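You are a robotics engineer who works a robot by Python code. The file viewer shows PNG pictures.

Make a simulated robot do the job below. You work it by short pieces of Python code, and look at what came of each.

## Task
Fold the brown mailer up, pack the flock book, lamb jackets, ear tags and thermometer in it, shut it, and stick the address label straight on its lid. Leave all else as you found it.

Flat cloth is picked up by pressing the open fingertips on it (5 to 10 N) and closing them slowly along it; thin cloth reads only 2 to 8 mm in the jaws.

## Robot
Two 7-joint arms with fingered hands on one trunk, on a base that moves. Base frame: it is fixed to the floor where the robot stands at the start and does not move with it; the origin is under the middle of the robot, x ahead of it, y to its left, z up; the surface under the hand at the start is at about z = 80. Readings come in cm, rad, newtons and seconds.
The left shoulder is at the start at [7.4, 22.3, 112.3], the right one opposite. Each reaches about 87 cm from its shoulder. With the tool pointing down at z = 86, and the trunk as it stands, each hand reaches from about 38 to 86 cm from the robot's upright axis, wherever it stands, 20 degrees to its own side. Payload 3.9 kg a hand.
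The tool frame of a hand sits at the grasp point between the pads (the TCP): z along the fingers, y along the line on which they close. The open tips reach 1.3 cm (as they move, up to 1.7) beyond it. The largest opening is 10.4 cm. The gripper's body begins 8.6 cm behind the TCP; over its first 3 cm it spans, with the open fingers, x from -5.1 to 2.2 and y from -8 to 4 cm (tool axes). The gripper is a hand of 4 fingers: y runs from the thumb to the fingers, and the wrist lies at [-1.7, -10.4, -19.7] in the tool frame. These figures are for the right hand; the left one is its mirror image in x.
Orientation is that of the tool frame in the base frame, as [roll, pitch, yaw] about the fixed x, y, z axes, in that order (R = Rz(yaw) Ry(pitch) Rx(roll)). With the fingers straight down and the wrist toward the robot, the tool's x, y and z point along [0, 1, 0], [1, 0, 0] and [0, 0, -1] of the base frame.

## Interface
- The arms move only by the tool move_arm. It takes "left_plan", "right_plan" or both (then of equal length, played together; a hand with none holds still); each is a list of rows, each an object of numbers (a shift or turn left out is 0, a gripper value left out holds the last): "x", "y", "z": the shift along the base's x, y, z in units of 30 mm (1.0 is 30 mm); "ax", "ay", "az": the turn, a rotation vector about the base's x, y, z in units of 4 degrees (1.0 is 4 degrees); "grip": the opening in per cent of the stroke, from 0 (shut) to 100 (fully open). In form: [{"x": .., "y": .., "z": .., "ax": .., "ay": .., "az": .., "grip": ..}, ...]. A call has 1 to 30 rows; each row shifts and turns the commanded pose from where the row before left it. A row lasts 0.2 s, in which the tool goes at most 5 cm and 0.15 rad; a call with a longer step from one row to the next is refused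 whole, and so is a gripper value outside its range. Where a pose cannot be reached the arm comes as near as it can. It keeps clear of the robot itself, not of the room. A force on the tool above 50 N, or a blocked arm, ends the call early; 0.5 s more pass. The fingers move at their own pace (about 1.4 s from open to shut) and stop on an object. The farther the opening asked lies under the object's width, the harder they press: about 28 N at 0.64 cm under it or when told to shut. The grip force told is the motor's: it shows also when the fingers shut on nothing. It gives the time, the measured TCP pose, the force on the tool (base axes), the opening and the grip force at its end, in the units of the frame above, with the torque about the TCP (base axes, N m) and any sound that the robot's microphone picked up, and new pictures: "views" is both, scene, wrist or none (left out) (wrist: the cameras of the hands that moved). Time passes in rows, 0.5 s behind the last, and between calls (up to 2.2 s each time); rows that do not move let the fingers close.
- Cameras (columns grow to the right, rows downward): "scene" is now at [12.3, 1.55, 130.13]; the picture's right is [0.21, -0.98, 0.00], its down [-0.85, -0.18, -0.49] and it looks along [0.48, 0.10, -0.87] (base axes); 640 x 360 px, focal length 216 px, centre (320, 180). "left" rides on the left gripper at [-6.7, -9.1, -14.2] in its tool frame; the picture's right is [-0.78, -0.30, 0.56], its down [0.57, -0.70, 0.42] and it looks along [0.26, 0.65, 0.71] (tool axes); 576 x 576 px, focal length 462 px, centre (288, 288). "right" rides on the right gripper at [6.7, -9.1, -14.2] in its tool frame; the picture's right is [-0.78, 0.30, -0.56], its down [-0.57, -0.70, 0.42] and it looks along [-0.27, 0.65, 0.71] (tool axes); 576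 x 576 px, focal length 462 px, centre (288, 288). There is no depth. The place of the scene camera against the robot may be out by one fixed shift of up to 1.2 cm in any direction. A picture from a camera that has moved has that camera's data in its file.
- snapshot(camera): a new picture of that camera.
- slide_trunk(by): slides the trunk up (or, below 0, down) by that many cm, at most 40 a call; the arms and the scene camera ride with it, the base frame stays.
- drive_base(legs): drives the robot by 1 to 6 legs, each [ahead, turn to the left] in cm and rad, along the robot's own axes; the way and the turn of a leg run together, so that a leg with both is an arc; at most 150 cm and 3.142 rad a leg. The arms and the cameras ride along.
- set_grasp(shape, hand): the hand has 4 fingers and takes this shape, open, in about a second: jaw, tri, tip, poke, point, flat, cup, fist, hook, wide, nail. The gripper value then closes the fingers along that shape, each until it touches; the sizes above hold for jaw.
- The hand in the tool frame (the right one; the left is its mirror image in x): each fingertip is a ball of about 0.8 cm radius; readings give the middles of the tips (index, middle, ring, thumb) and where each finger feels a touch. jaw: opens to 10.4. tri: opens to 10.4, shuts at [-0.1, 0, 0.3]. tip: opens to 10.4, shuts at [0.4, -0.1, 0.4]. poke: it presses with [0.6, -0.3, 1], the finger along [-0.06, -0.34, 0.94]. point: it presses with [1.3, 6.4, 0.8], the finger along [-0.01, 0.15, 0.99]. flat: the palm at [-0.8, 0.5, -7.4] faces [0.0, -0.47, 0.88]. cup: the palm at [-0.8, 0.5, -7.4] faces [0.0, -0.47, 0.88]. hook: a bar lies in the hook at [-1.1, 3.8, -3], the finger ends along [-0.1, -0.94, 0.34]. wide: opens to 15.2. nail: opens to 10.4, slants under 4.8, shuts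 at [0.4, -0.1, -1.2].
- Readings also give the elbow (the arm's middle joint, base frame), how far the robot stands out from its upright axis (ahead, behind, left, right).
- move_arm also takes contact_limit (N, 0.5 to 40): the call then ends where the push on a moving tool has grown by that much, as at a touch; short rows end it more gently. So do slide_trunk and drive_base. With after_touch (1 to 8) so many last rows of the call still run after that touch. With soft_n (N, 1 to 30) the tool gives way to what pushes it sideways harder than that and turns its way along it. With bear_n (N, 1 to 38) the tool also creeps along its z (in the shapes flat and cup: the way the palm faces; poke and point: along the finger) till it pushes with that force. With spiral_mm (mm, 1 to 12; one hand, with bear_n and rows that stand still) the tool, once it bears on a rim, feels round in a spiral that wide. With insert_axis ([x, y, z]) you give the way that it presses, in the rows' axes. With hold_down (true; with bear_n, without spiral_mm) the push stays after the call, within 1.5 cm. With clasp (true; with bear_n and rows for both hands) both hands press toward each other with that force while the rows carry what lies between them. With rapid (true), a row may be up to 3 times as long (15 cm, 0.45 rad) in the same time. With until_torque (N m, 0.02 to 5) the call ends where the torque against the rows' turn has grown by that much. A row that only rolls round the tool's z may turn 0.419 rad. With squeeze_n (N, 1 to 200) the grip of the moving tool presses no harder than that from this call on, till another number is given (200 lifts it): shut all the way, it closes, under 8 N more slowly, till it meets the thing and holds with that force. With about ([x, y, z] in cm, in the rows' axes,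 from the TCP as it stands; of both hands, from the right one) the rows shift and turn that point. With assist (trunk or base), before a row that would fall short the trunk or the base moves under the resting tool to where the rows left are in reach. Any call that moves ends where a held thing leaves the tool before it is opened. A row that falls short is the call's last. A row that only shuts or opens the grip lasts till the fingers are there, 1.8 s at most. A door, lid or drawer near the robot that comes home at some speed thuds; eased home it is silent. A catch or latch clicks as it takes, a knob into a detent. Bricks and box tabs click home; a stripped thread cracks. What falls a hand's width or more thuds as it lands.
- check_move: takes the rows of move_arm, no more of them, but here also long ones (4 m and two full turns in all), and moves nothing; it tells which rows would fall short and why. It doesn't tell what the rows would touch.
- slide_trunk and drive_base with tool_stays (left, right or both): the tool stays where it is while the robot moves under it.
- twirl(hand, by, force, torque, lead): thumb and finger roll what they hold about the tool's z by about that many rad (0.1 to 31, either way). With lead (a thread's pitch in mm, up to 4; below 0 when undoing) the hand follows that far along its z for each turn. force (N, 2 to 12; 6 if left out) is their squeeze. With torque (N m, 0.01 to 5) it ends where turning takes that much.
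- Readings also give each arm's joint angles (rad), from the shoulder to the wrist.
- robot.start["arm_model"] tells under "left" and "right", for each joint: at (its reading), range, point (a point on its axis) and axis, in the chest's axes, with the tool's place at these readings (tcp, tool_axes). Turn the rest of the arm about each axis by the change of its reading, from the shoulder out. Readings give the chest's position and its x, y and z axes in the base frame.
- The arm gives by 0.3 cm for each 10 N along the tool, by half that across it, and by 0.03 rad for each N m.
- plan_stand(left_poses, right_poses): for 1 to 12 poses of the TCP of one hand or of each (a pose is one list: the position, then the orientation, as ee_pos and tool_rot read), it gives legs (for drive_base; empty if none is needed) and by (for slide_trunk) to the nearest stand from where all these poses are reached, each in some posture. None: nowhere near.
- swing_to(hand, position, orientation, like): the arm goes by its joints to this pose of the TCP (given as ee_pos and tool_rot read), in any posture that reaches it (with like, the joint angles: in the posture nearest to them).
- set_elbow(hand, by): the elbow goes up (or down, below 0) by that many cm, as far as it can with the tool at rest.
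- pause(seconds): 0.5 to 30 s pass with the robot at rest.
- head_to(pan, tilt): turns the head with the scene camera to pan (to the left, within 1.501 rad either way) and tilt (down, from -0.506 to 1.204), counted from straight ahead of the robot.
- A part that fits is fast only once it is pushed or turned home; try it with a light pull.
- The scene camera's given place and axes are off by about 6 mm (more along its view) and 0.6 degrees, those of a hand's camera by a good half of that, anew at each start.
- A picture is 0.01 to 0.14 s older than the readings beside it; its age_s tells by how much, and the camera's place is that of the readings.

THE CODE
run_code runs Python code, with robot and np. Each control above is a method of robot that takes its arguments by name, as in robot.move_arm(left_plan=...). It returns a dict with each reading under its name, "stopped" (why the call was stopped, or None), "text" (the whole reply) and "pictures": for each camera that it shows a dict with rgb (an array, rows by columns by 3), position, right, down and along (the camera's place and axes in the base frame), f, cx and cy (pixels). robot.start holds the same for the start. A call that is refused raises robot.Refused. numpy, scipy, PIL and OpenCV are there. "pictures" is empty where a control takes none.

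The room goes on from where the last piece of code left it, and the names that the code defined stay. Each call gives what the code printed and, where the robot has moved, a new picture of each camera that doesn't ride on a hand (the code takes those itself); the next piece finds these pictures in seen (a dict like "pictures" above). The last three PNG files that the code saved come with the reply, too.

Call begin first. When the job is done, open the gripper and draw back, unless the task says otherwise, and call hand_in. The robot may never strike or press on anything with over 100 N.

Request:
begin()

```text
The code runs in /workdir/runs/start0.
time: 0.0
left_ee_pos: [45.32, 40.34, 107.87]
left_tool_rot: [3.141, 0.0, 1.571]
left_contact_force: [-0.1, 0.5, 0.2]
left_wrist_torque: [-0.03, 0.03, 0.02]
left_opening: 10.38
left_gripper_force: 0.1
left_shape: jaw
left_fingertips: [[-1.15, 5.93, 0.21], [1.21, 6.07, 0.34], [3.55, 5.96, 0.0], [-0.04, -6.07, 0.12]]
left_joint angles: [0.213, 1.028, 0.522, 2.278, 1.168, -1.904, 0.433]
left_elbow: [14.71, 47.32, 99.71]
right_ee_pos: [50.53, -1.32, 109.0]
right_tool_rot: [3.141, -0.001, 1.573]
right_contact_force: [0.1, -0.7, 0.8]
right_wrist_torque: [-0.02, 0.01, 0.01]
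right_opening: 10.38
right_gripper_force: 0.1
right_shape: jaw
right_fingertips: [[1.16, 5.93, 0.34], [-1.1, 6.05, 0.38], [-3.45, 5.93, 0.05], [0.02, -6.05, 0.06]]
right_joint angles: [1.574, 0.932, -0.934, 1.843, -1.906, 1.681, -1.963]
right_elbow: [33.91, -35.38, 120.52]
trunk travel left (down, up): [-57.5, 36.5]
robot x, y, heading: [0.08, -0.02, 0.006]
stands out: [58.2, 23.5, 55.3, 42.5]
chest position: [0.05, -0.06, 112.28]
chest axes: [[1.0, 0.0, -0.0002], [0.0, 1.0, -0.0001], [0.0002, 0.0001, 1.0]]
head pan, tilt: [0.208, 1.061]
at 0 s; pictures: scene
```

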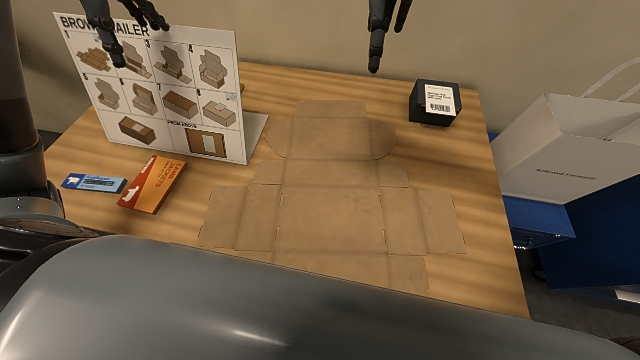

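```python
from PIL import Image
import os, json
print(robot.start.keys())
print(robot.start['arm_model'])
print([m for m in dir(robot) if not m.startswith('_')])
def save(p,name,scale=1):
    im=Image.fromarray(p['rgb'].astype(np.uint8))
    if scale!=1: im=im.resize((int(im.width*scale),int(im.height*scale)),Image.LANCZOS)
    im.save(name)
for c in ['left','right','scene']:
    r=robot.snapshot(camera=c)
    p=r['pictures'][c]
    print({k:v for k,v in p.items() if k!='rgb'})
    save(p,c+'.png',2 if c=='scene' else 1.5)
```

```text
dict_keys(['stopped', 'text', 'time', 'left_ee_pos', 'left_tool_rot', 'left_contact_force', 'left_wrist_torque', 'left_opening', 'left_gripper_force', 'left_shape', 'left_fingertips', 'left_joint angles', 'left_elbow', 'right_ee_pos', 'right_tool_rot', 'right_contact_force', 'right_wrist_torque', 'right_opening', 'right_gripper_force', 'right_shape', 'right_fingertips', 'right_joint angles', 'right_elbow', 'trunk travel left (down, up)', 'robot x, y, heading', 'stands out', 'chest position', 'chest axes', 'head pan, tilt', 'pictures', 'arm_model'])
{'left': {'at': [0.2131, 1.02817, 0.52203, 2.27713, 1.16693, -1.90363, 0.43267], 'range': [[-1.15192, 2.96706], [-0.40143, 2.56563], [-2.56563, 2.56563], [0.03491, 2.51327], [-2.86234, 2.86234], [-2.00713, 2.00713], [-3.00197, 3.00197]], 'point': [[6.98, 15.34, 0.01], [7.42, 22.28, 0.05], [8.79, 29.66, -4.28], [14.3, 47.51, -12.64], [21.49, 45.51, -4.14], [34.87, 41.92, 15.43], [38.18, 41.92, 11.04]], 'axis': [[0.0, -0.9553, -0.2956], [0.9773, -0.0625, 0.2022], [-0.1579, -0.8514, 0.5002], [0.6094, -0.4826, -0.6291], [-0.4885, 0.3964, -0.7773], [-0.3348, -0.9078, -0.2525], [-0.602, -0.0001, 0.7985]], 'slides': [False, False, False, False, False, False, False], 'tcp': [45.32, 40.24, -4.22], 'tool_axes':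 [[0.0, 1.0, 0.0001], [1.0, 0.0, 0.0002], [0.0002, 0.0001, -1.0]]}, 'right': {'at': [1.57464, 0.9327, -0.9341, 1.84377, -1.90503, 1.68023, -1.96384], 'range': [[-1.15192, 2.96706], [-0.40143, 2.56563], [-2.56563, 2.56563], [0.03491, 2.51327], [-2.86234, 2.86234], [-2.00713, 2.00713], [-3.00197, 3.00197]], 'point': [[6.98, -15.37, 0.01], [9.04, -21.71, 1.98], [16.03, -26.6, 3.52], [33.76, -35.65, 8.24], [39.05, -26.61, 12.51], [40.03, -2.97, 16.41], [43.34, -2.97, 12.02]], 'axis': [[0.0, -0.9554, 0.2954], [0.004, -0.2954, -0.9554], [0.8064, -0.564, 0.1778], [-0.3548, -0.2209, 0.9085], [0.2381, 0.9183, 0.3163], [-0.7377, 0.3828, -0.5561], [0.602, 0.0, -0.7985]], 'slides': [False, False, False, False, False, False, False], 'tcp': [50.48, -1.29, -3.24], 'tool_axes': [[-0.0002, 1.0, -0.0001], [1.0, 0.0002, 0.0002], [0.0002, -0.0001, -1.0]]}}
['Refused', 'start']
{'position': array([ 36.3 ,  33.63, 122.26]), 'right': array([-0.295 , -0.7767, -0.5566]), 'down': array([-0.7026,  0.5711, -0.4244]), 'along': array([ 0.6474,  0.2659, -0.7142]), 'f': 462.1, 'cx': 288.0, 'cy': 288.0, 'age_s': 0.017}
{'position': array([ 41.57,   5.51, 123.12]), 'right': array([ 0.2961, -0.7754,  0.5578]), 'down': array([-0.7012, -0.573 , -0.4243]), 'along': array([ 0.6486, -0.2655, -0.7133]), 'f': 462.1, 'cx': 288.0, 'cy': 288.0, 'age_s': 0.031}
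{'position': array([ 12.3 ,   1.55, 130.13]), 'right': array([ 2.062e-01, -9.785e-01,  1.000e-04]), 'down': array([-0.8546, -0.1802, -0.487 ]), 'along': array([ 0.4766,  0.1004, -0.8734]), 'f': 216.5, 'cx': 320.0, 'cy': 180.0, 'age_s': 0.038}
at 0 s; pictures: left.png, right.png, scene.png
```

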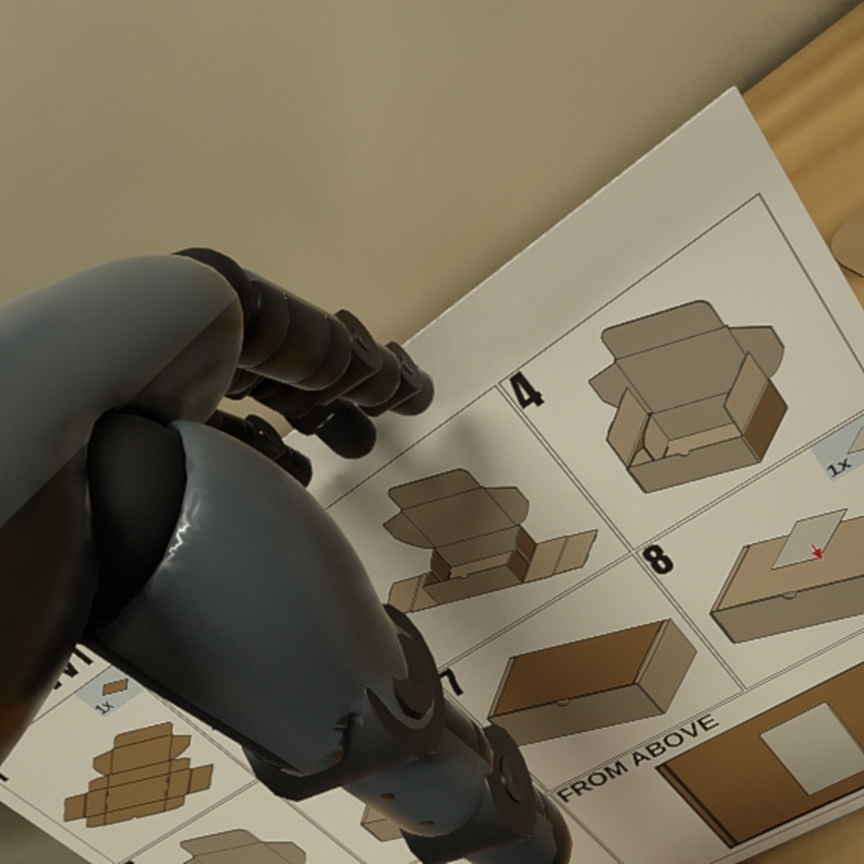

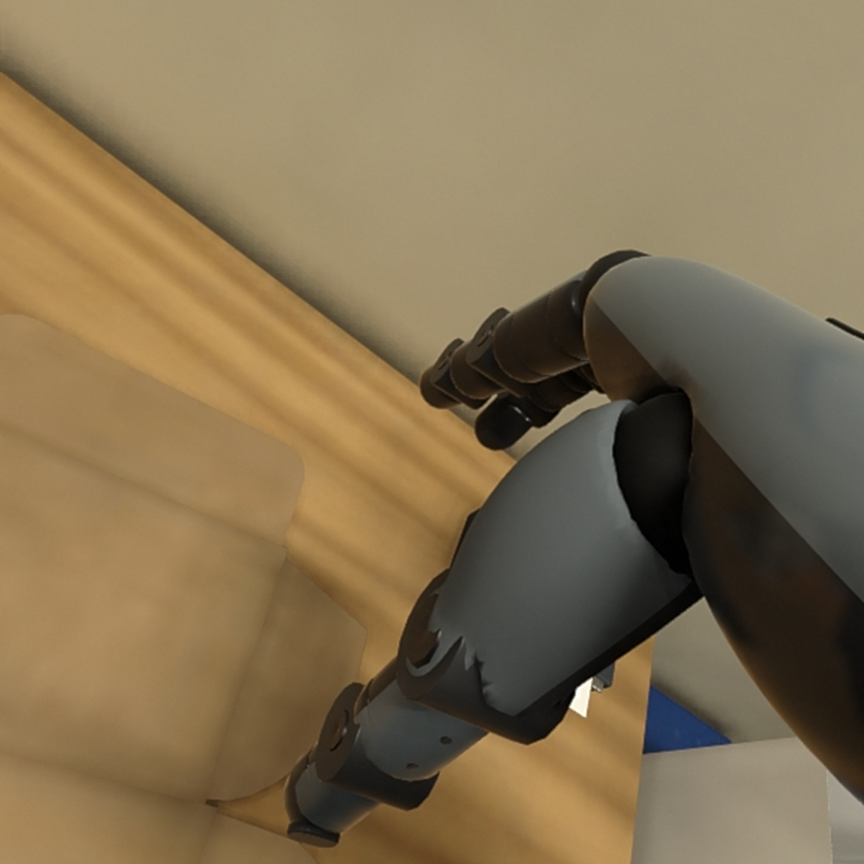

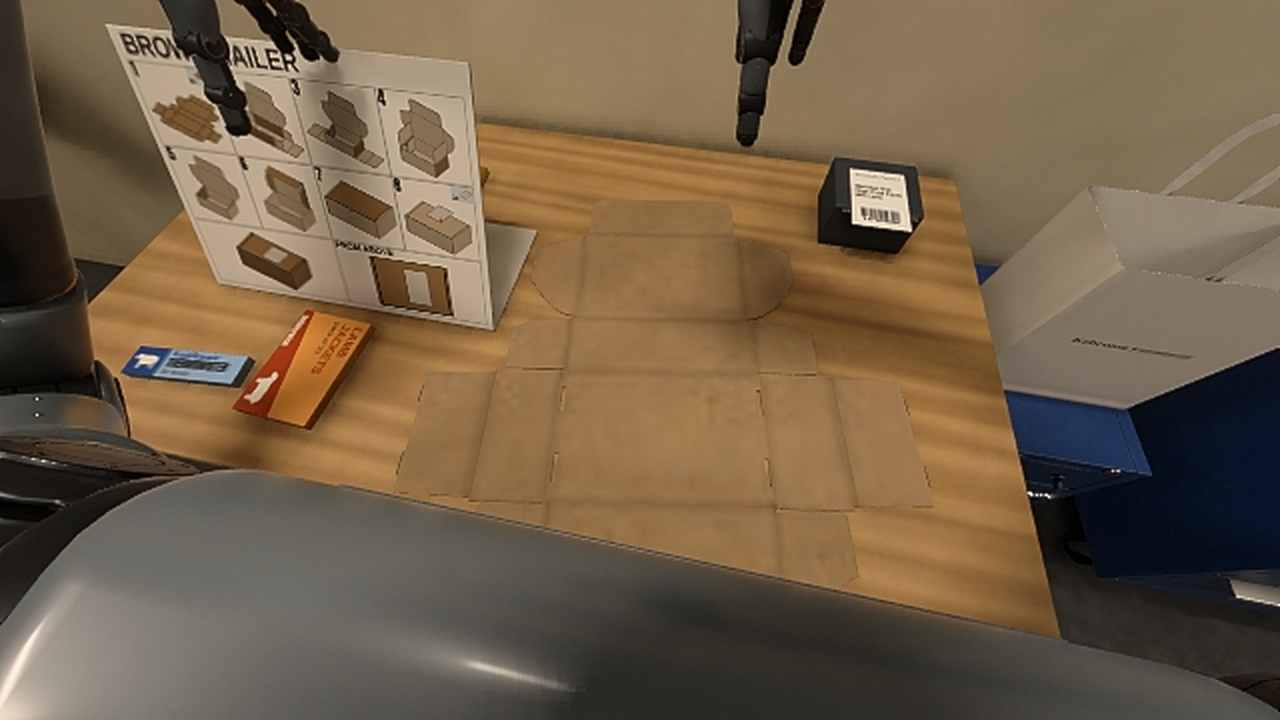

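```python
lib = r'''
import numpy as np, cv2
from PIL import Image, ImageDraw
from scipy.spatial.transform import Rotation as Rot
np.set_printoptions(precision=2,suppress=True,linewidth=160)
S={'last':robot.start}
def upd(r):
    if 'left_ee_pos' in r: S['last']=r
    return r
def pos(h): return np.array(S['last'][h+'_ee_pos'],float)
def rot(h): return Rot.from_euler('xyz',S['last'][h+'_tool_rot']).as_matrix()
def force(h): return np.array(S['last'][h+'_contact_force'],float)
def rpy(R): return Rot.from_matrix(R).as_euler('xyz')
def Rx(d): return Rot.from_euler('x',d,degrees=True).as_matrix()
def Ry(d): return Rot.from_euler('y',d,degrees=True).as_matrix()
def Rz(d): return Rot.from_euler('z',d,degrees=True).as_matrix()
R0=np.array([[0,1,0],[1,0,0],[0,0,-1.]]).T
def save(p,name,scale=1,crop=None):
    im=Image.fromarray(p['rgb'].astype(np.uint8))
    if crop: im=im.crop(crop)
    if scale!=1: im=im.resize((int(im.width*scale),int(im.height*scale)),Image.LANCZOS)
    im.save(name)
def snap(c):
    r=robot.snapshot(camera=c); upd(r); return r['pictures'][c]
def ray(p,u,v):
    d=np.array(p['along'])+np.array(p['right'])*(u-p['cx'])/p['f']+np.array(p['down'])*(v-p['cy'])/p['f']
    return np.array(p['position'],float),d/np.linalg.norm(d)
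def onz(p,u,v,z):
    o,d=ray(p,u,v); return o+d*(z-o[2])/d[2]
def proj(p,P):
    P=np.array(P,float)-np.array(p['position'])
    a=P@np.array(p['along'])
    return np.stack([p['cx']+p['f']*(P@np.array(p['right']))/a,p['cy']+p['f']*(P@np.array(p['down']))/a],-1)
def tri(obs):
    A=np.zeros((3,3));b=np.zeros(3)
    for p,u,v in obs:
        o,d=ray(p,u,v);M=np.eye(3)-np.outer(d,d);A+=M;b+=M@o
    X=np.linalg.solve(A,b)
    return X,[float(np.linalg.norm(np.cross(X-ray(p,u,v)[0],ray(p,u,v)[1]))) for p,u,v in obs]
def ortho(p,z,xr,yr,name=None,ppc=15,grid=5,pts=None):
    # top view: up = +x, left = +y
    xs=np.arange(xr[1],xr[0],-1/ppc);ys=np.arange(yr[1],yr[0],-1/ppc)
    X,Y=np.meshgrid(xs,ys,indexing='ij')
    P=np.stack([X,Y,np.full_like(X,z)],-1)
    uv=proj(p,P).astype(np.float32)
    im=cv2.remap(p['rgb'].astype(np.uint8),uv[...,0]-0.5,uv[...,1]-0.5,cv2.INTER_CUBIC)
    I=Image.fromarray(im);d=ImageDraw.Draw(I,'RGBA')
    if grid:
        for x in np.arange(np.ceil(xr[0]/grid)*grid,xr[1],grid):
            v=(xr[1]-x)*ppc; d.line([(0,v),(I.width,v)],fill=(0,255,255,60)); d.text((2,v),'%g'%x,fill=(255,255,0,255))
        for y in np.arange(np.ceil(yr[0]/grid)*grid,yr[1],grid):
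            u=(yr[1]-y)*ppc; d.line([(u,0),(u,I.height)],fill=(0,255,255,60)); d.text((u,2),'%g'%y,fill=(255,255,0,255))
    if pts is not None:
        for q in pts:
            u=(yr[1]-q[1])*ppc;v=(xr[1]-q[0])*ppc;d.ellipse([u-2,v-2,u+2,v+2],fill=(255,0,0,255))
    if name: I.save(name)
    return I
def st(hs=('left','right')):
    r=S['last']
    if isinstance(hs,str): hs=[hs]
    for h in hs:
        print(h,'p',np.array(r[h+'_ee_pos']),'rpy',np.round(np.degrees(r[h+'_tool_rot']),1),'F',r[h+'_contact_force'],'open',r[h+'_opening'],'gf',r[h+'_gripper_force'],'q',np.array(r[h+'_joint angles']),'elb',np.array(r[h+'_elbow']))
    print('t',r['time'],'stopped',r.get('stopped'))
'''
open('/workdir/lib1.py','w').write(lib)
exec(lib)
p0=snap('scene')
ortho(p0,80,(15,85),(-40,70),'o.png',ppc=11)
r=upd(robot.head_to(pan=0.8,tilt=0.9)); save(r['pictures']['scene'],'a.png',2)
print(r['text'])
r=upd(robot.head_to(pan=-0.7,tilt=0.8)); save(r['pictures']['scene'],'b.png',2)
```

```text
time: 1.4
left_ee_pos: [45.32, 40.34, 107.87]
left_tool_rot: [3.141, 0.0, 1.571]
left_contact_force: [0.2, 0.9, -1.0]
left_wrist_torque: [0.02, 0.01, 0.0]
left_opening: 10.38
left_gripper_force: 0.1
left_shape: jaw
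left_fingertips: [[-1.15, 5.93, 0.21], [1.21, 6.07, 0.34], [3.55, 5.96, 0.0], [-0.04, -6.07, 0.12]]
left_joint angles: [0.213, 1.028, 0.522, 2.278, 1.168, -1.904, 0.433]
left_elbow: [14.71, 47.32, 99.71]
right_ee_pos: [50.52, -1.32, 108.99]
right_tool_rot: [3.141, -0.001, 1.573]
right_contact_force: [0.5, -0.6, 0.1]
right_wrist_torque: [0.03, -0.01, 0.01]
right_opening: 10.38
right_gripper_force: 0.0
right_shape: jaw
right_fingertips: [[1.16, 5.93, 0.34], [-1.1, 6.05, 0.38], [-3.45, 5.93, 0.05], [0.02, -6.05, 0.06]]
right_joint angles: [1.574, 0.932, -0.934, 1.843, -1.906, 1.681, -1.963]
right_elbow: [33.91, -35.38, 120.52]
trunk travel left (down, up): [-57.5, 36.5]
robot x, y, heading: [0.08, -0.02, 0.006]
stands out: [58.2, 23.5, 55.3, 42.5]
chest position: [0.05, -0.06, 112.28]
chest axes: [[1.0, 0.0, -0.0002], [0.0, 1.0, -0.0001], [0.0002, 0.0001, 1.0]]
head pan, tilt: [0.799, 0.901]
at 3 s; pictures: scene, o.png, a.png, b.png
```

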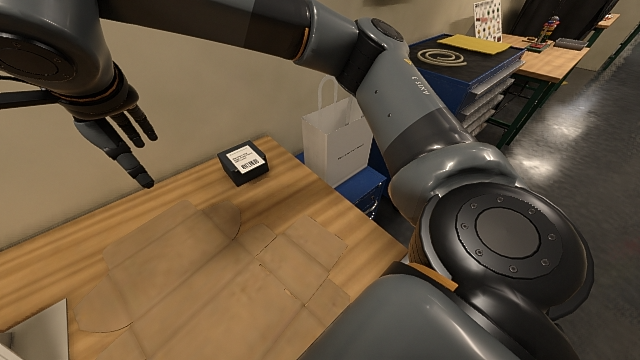

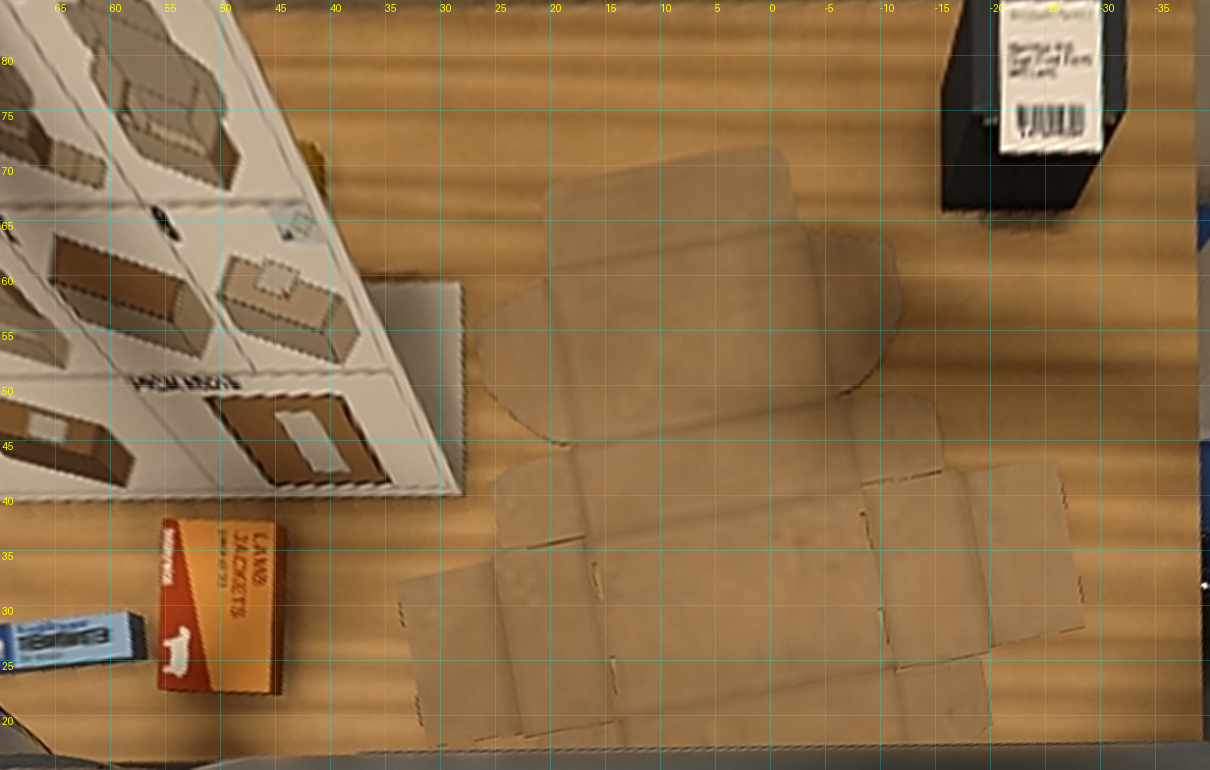

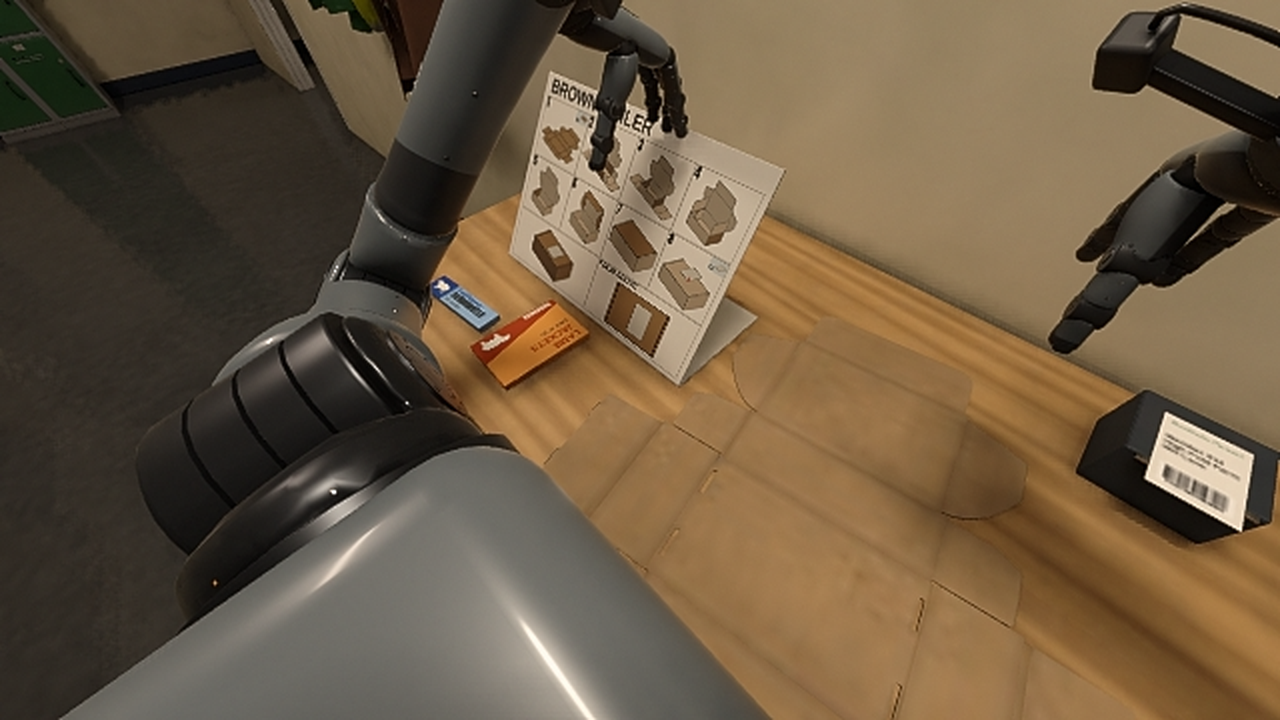

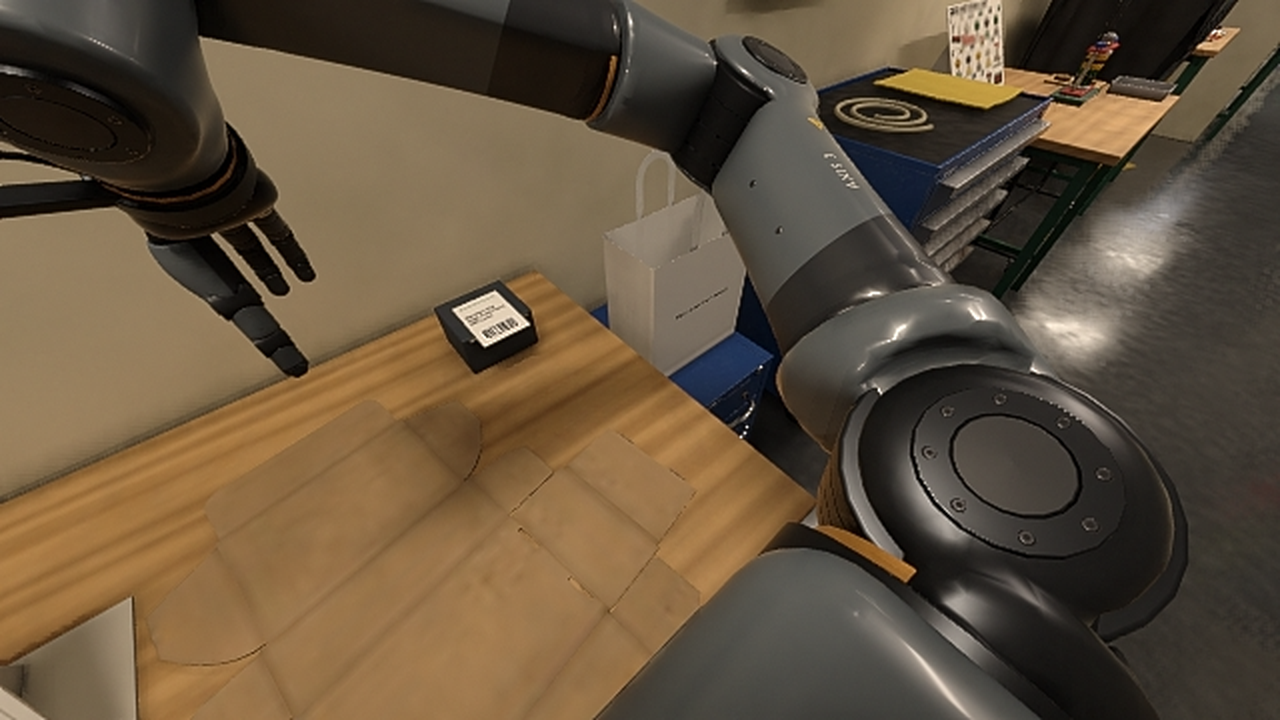

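```python
r=upd(robot.slide_trunk(by=15))
r=upd(robot.drive_base(legs=[[-20,0]])); st(); print(r['robot x, y, heading'])
r=upd(robot.head_to(pan=0.0,tilt=0.95)); pA=r['pictures']['scene']; save(pA,'a.png',2)
r=upd(robot.head_to(pan=0.6,tilt=0.9)); pB=r['pictures']['scene']; save(pB,'b.png',2)
ortho(pA,80,(0,90),(-45,85),'o.png',ppc=10)
```

```text
left p [ 25.85  40.3  122.73] rpy [-179.7    0.    89.9] F [1.7, -0.2, 0.0] open 10.38 gf 0.1 q [ 0.21  1.03  0.52  2.28  1.17 -1.9   0.43] elb [ -5.3   47.48 114.7 ]
right p [ 31.1   -1.34 123.7 ] rpy [-179.8    0.    90. ] F [0.7, 0.2, -1.0] open 10.36 gf 0.1 q [ 1.58  0.93 -0.94  1.84 -1.9   1.68 -1.96] elb [ 14.11 -35.62 135.61]
t 7.5 stopped None
[-19.75, 0.13, 0.0]
at 10 s; pictures: scene, a.png, b.png, o.png
```

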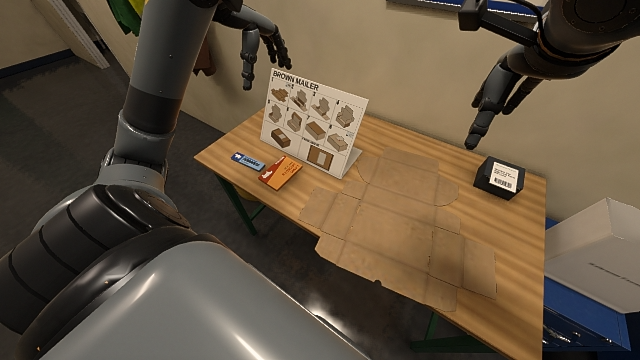

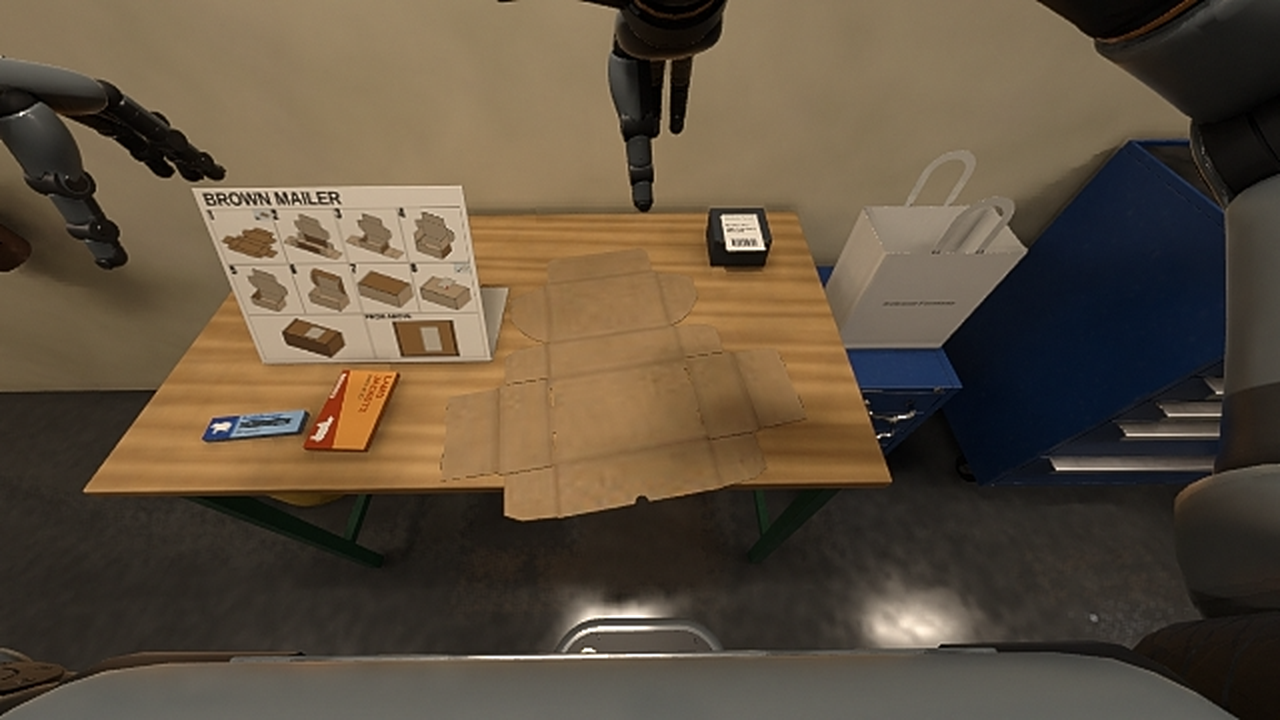

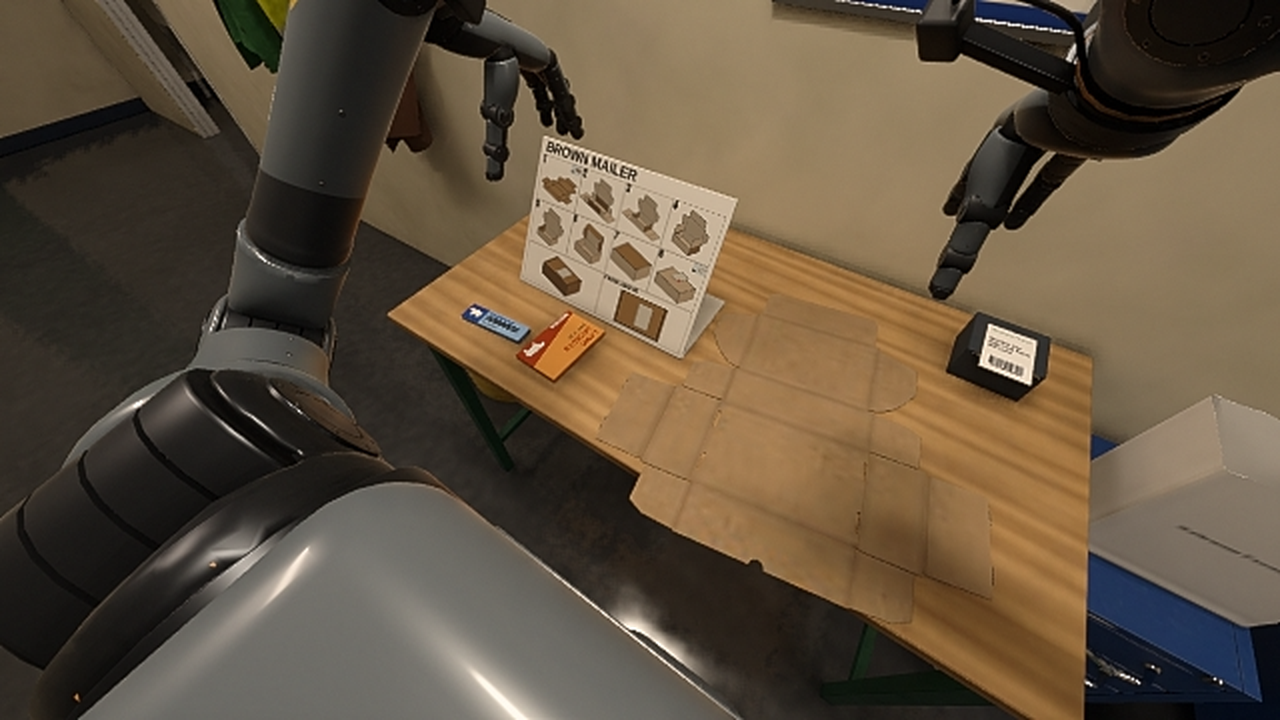

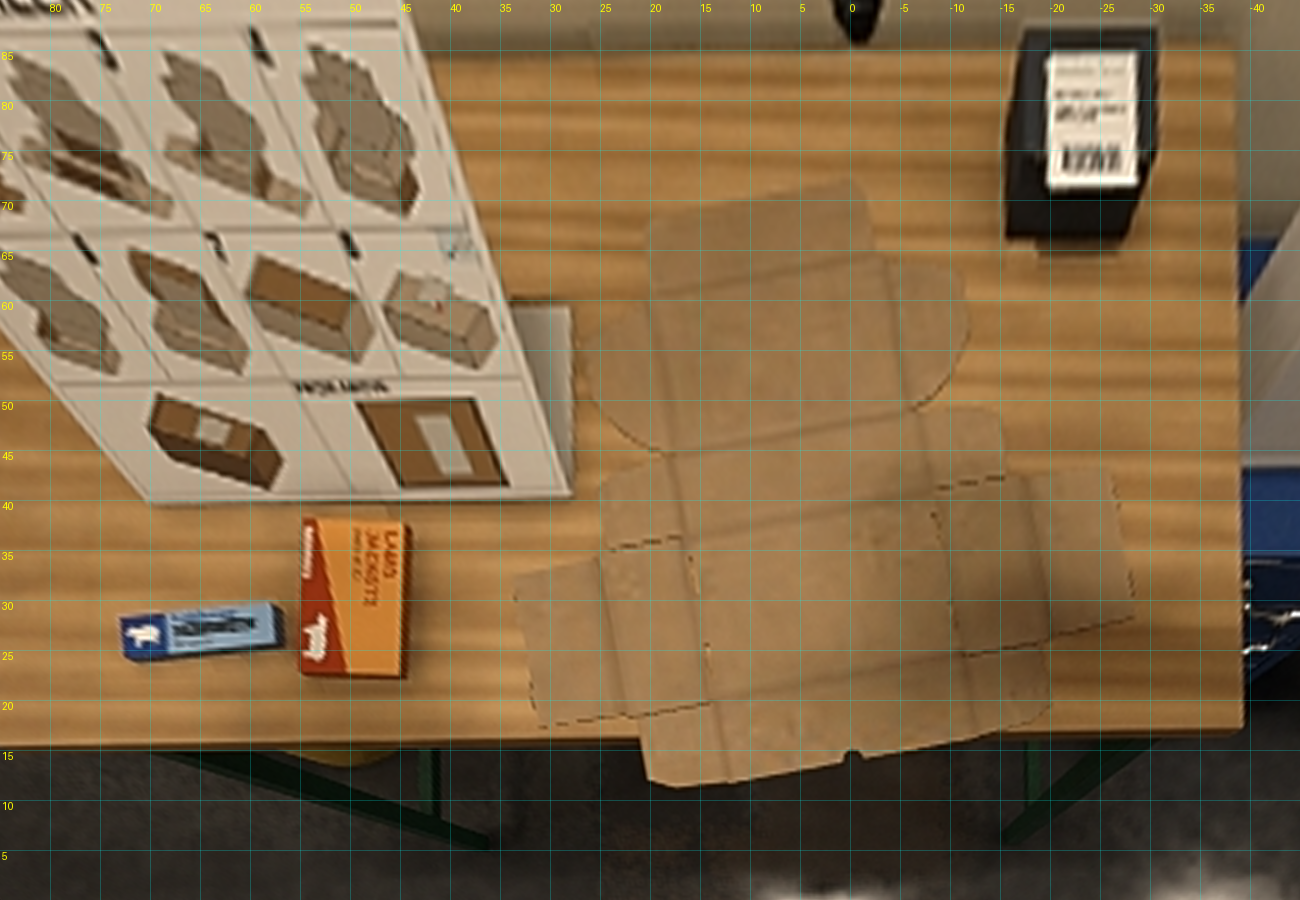

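```python
lib2 = r'''
CMD={}
def cmd_sync(h=None):
    for k in (['left','right'] if h is None else [h]): CMD[k]=(pos(k),rot(k))
def mkrows(p0,Ra,way,step=3.0,astep=0.12,n=None):
    # way: list of (p,R,grip)
    rows=[]
    for i,w in enumerate(way):
        p,Rb=np.array(w[0],float),w[1]; g=w[2] if len(w)>2 else None
        if Rb is None: Rb=Ra
        dp=p-p0; rv=Rot.from_matrix(Rb@Ra.T).as_rotvec()
        k=max(1,int(np.ceil(max(np.linalg.norm(dp)/step,np.linalg.norm(rv)/astep)-1e-9))) if n is None else n[i]
        for j in range(k):
            a=np.degrees(rv)/4/k; d=dp/3/k
            row=dict(x=d[0],y=d[1],z=d[2],ax=a[0],ay=a[1],az=a[2])
            row={q:float(v) for q,v in row.items()}
            if g is not None: row['grip']=float(g)
            rows.append(row)
        p0,Ra=p,Rb
    return rows
def nsteps(p0,Ra,way,step,astep):
    ns=[]
    for w in way:
        p,Rb=np.array(w[0],float),w[1]
        if Rb is None: Rb=Ra
        ns.append(max(1,int(np.ceil(max(np.linalg.norm(p-p0)/step,np.linalg.norm(Rot.from_matrix(Rb@Ra.T).as_rotvec())/astep)-1e-9))))
        p0,Ra=p,Rb
    return ns
def path(h,way,step=3.0,astep=0.12,hold=0,quiet=False,**kw):
    rows=mkrows(pos(h),rot(h),way,step,astep)+[{'x':0.0}]*hold
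    r=None
    for i in range(0,len(rows),30):
        r=upd(robot.move_arm(**{h+'_plan':rows[i:i+30]},**kw))
        if r['stopped']: break
    if not quiet: rep(r,h)
    return r
def go(h,p=None,R=None,g=None,**kw):
    if p is None: p=pos(h)
    return path(h,[(p,R,g)],**kw)
def rel(h,d,R=None,g=None,**kw):
    return go(h,pos(h)+np.array(d,float),R,g,**kw)
def path2(wl,wr,step=3.0,astep=0.12,hold=0,quiet=False,**kw):
    nl=nsteps(pos('left'),rot('left'),wl,step,astep);nr=nsteps(pos('right'),rot('right'),wr,step,astep)
    n=[max(a,b) for a,b in zip(nl,nr)]
    L=mkrows(pos('left'),rot('left'),wl,n=n)+[{'x':0.0}]*hold;Rr=mkrows(pos('right'),rot('right'),wr,n=n)+[{'x':0.0}]*hold
    for i in range(0,len(L),30):
        r=upd(robot.move_arm(left_plan=L[i:i+30],right_plan=Rr[i:i+30],**kw))
        if r['stopped']: break
    if not quiet: rep(r,'left');rep(r,'right')
    return r
KNOWN=('time','left_','right_','trunk travel','robot x','stands out','chest','head pan')
def extra(r):
    return [l for l in r['text'].split('\n') if not l.startswith(KNOWN) or 'touch' in l or 'feel' in l]
def rep(r,h):
    print(h[0].upper(),'p',np.array(r[h+'_ee_pos']),'rpy',np.round(np.degrees(r[h+'_tool_rot']),1),'F',r[h+'_contact_force'],'op',r[h+'_opening'],'gf',r[h+'_gripper_force'],'|',' ; '.join(extra(r)))
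def grip(h,g,n=1,**kw):
    r=upd(robot.move_arm(**{h+'_plan':[{'grip':float(g)}]*n},**kw)); rep(r,h); return r
def shape(h,s):
    r=upd(robot.set_grasp(shape=s,hand=h)); print(h,s,r[h+'_fingertips'],extra(r)); return r
def chk(h,way):
    rows=mkrows(pos(h),rot(h),way,n=[1]*len(way))
    r=robot.check_move(**{h+'_plan':rows}); print(r['text']); return r
def swing(h,p,R,like=None):
    kw={} if like is None else {'like':[float(a) for a in like]}
    r=upd(robot.swing_to(hand=h,position=[float(a) for a in p],orientation=[float(a) for a in rpy(R)],**kw)); rep(r,h); return r
CAMP={'left':np.array([-6.7,-9.1,-14.2]),'right':np.array([6.7,-9.1,-14.2])}
CAMA={'left':np.array([[-0.78,-0.30,0.56],[0.57,-0.70,0.42],[0.26,0.65,0.71]]),'right':np.array([[-0.78,0.30,-0.56],[-0.57,-0.70,0.42],[-0.27,0.65,0.71]])}
def head(pan,tilt):
    r=upd(robot.head_to(pan=float(pan),tilt=float(tilt))); return r['pictures']['scene']
def tips(h):
    return pos(h)+np.array(S['last'][h+'_fingertips'])@rot(h).T
'''
open('/workdir/lib2.py','w').write(lib2)
exec(lib2)
shape('left','fist')
p=snap('left'); save(p,'a.png',1.5)
Rl=Ry(-12)@R0
chk('left',[([18,48,106],Rl)])
```

```text
left fist [[-0.85, -0.44, -5.46], [1.08, -0.64, -5.37], [3.0, -1.05, -5.58], [-2.32, 2.05, -1.96]] []
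every row is in reach
left fingertips at the last pose, as now bent (base frame): [[16.4, 47.1, 111.3], [16.2, 49.0, 111.2], [15.8, 50.9, 111.4], [19.6, 45.6, 108.5]]
at 12 s; pictures: scene, a.png
```

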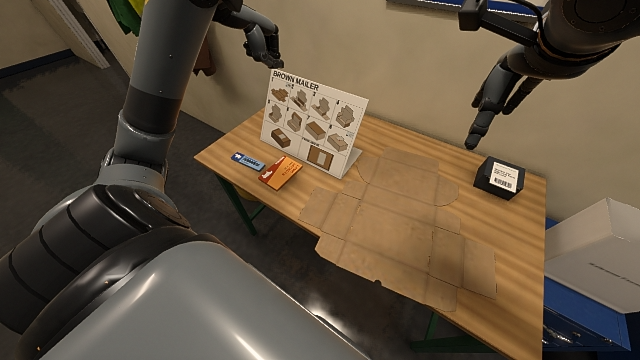

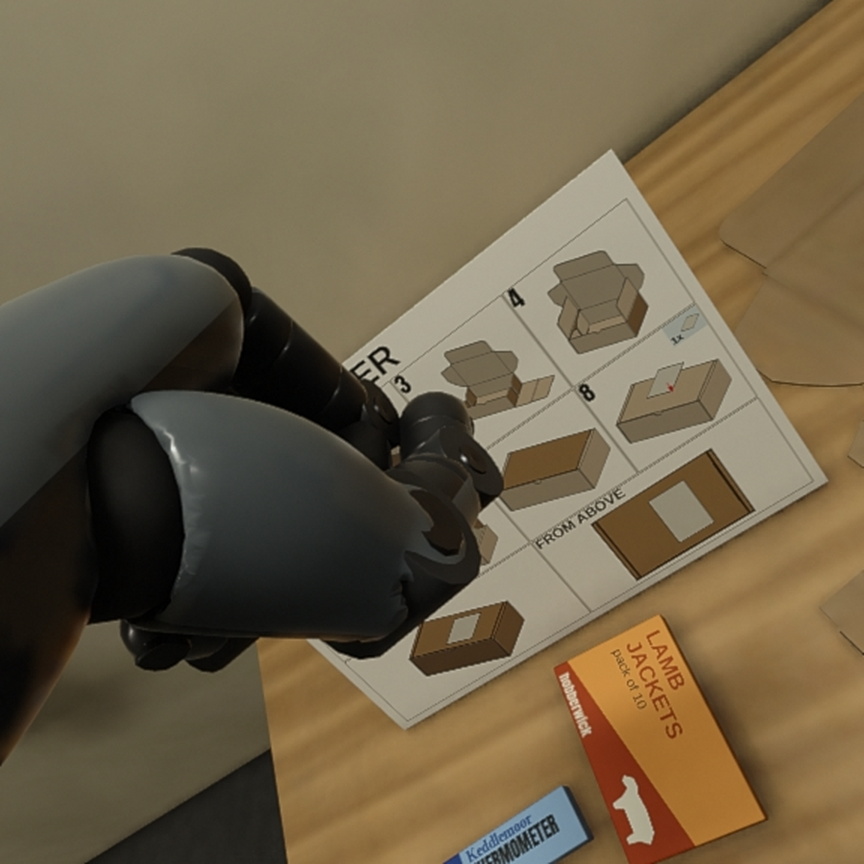

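```python
go('left',[28,66,108],R0)
p1=snap('left'); save(p1,'a.png',1.5)
go('left',[30,74,112],R0)
p2=snap('left'); save(p2,'b.png',1.5)
```

```text
L p [ 27.72  66.08 107.81] rpy [180.    0.1  89.9] F [-0.7, -1.0, 0.7] op 0.0 gf 0.1 | left joints allow a turn about the tool's z of: [0.873, -1.92]
L p [ 30.19  73.96 112.11] rpy [-180.     0.2   89.9] F [0.2, 0.3, 0.3] op 0.0 gf 0.0 | left joints allow a turn about the tool's z of: [0.175, -2.269]
at 16 s; pictures: scene, a.png, b.png
```

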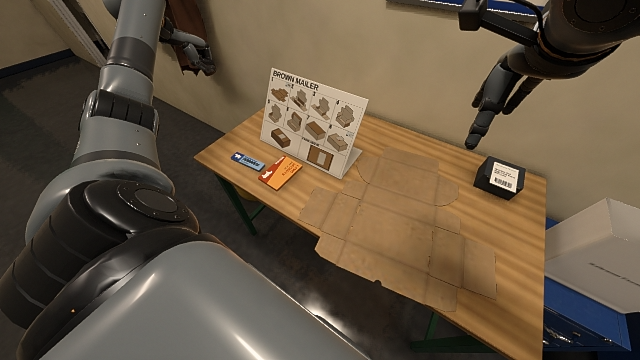

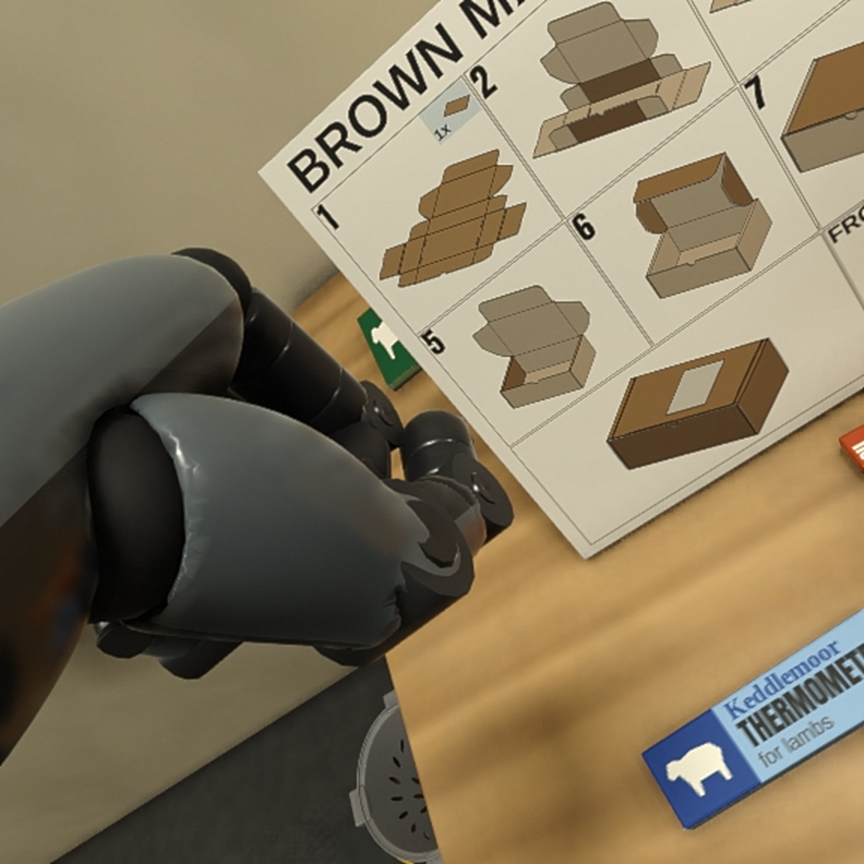

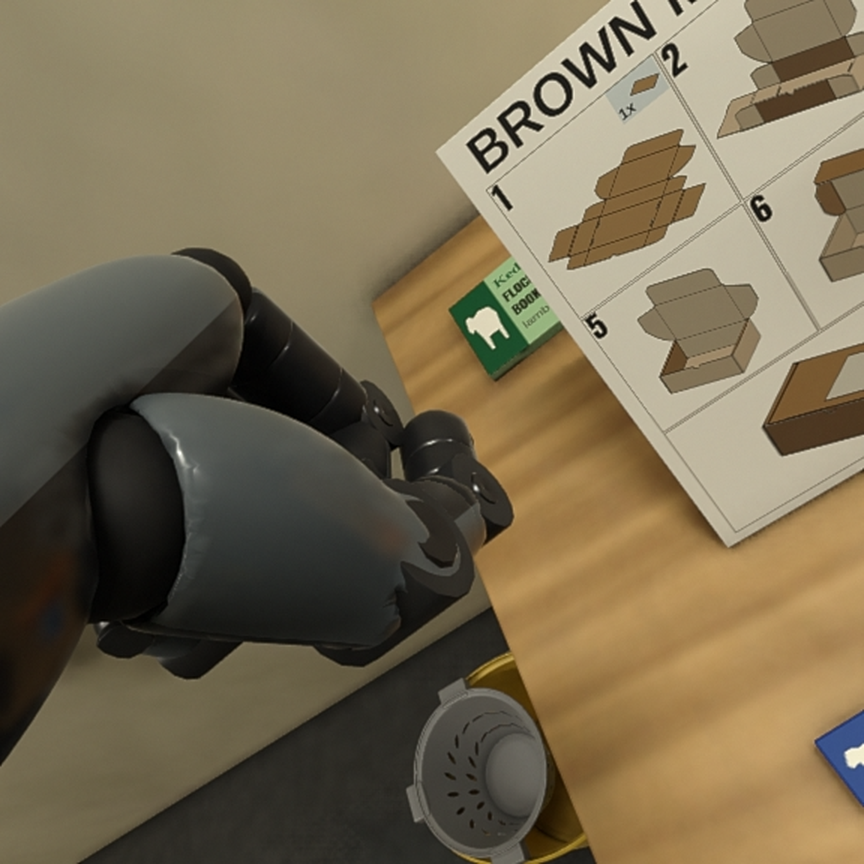

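```python
TL,e=tri([(p1,259/1.5,173/1.5),(p2,437/1.5,153/1.5)]);print(TL,e)
BL,e=tri([(p1,586/1.5,557/1.5),(p2,730/1.5,545/1.5)]);print(BL,e)
BR=onz(p,828/1.5,483/1.5,BL[2]); print(BR)
def rect(p,O,U,V,w,h,ppc,name=None):
    us=np.arange(w[0],w[1],1/ppc);vs=np.arange(h[0],h[1],1/ppc)
    UU,VV=np.meshgrid(us,vs)
    P=O+UU[...,None]*U+VV[...,None]*V
    uv=proj(p,P).astype(np.float32)
    im=cv2.remap(p['rgb'].astype(np.uint8),uv[...,0]-0.5,uv[...,1]-0.5,cv2.INTER_CUBIC)
    I=Image.fromarray(im)
    if name: I.save(name)
    return I
U=(BR-BL)/np.linalg.norm(BR-BL);V=(BL-TL)/np.linalg.norm(BL-TL)
go('left',[33,60,106],R0)
p3=snap('left'); rect(p3,TL,U,V,(0,30),(0,30),40,'a.png')
go('left',[33,49,106],R0)
p4=snap('left'); rect(p4,TL,U,V,(10,42),(0,30),40,'b.png')
go('left',[30,42,100],R0)
p5=snap('left'); rect(p5,TL,U,V,(15,43),(0,31),40,'c.png')
```

```text
[ 53.61  68.11 107.49] [0.11723877898622277, 0.11723877898625379]
[38.92 68.1  81.86] [0.15765034538299086, 0.15765034538299788]
[38.82 26.44 81.86]
L p [ 33.05  59.71 105.93] rpy [180.   -0.4  90.1] F [-0.5, 0.3, -0.3] op 0.0 gf 0.0 | left joints allow a turn about the tool's z of: [1.222, -1.745]
L p [ 33.15  49.05 106.12] rpy [-180.     0.1   90.2] F [1.5, -0.5, -0.2] op 0.0 gf 0.0 | left joints allow a turn about the tool's z of: [3.142, -1.396]
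L p [ 30.08  42.06 100.09] rpy [-180.     0.2   90.2] F [-0.2, -0.2, -0.7] op 0.0 gf 0.1 | left joints allow a turn about the tool's z of: [3.491, -3.665]
at 20 s; pictures: scene, a.png, b.png, c.png
```

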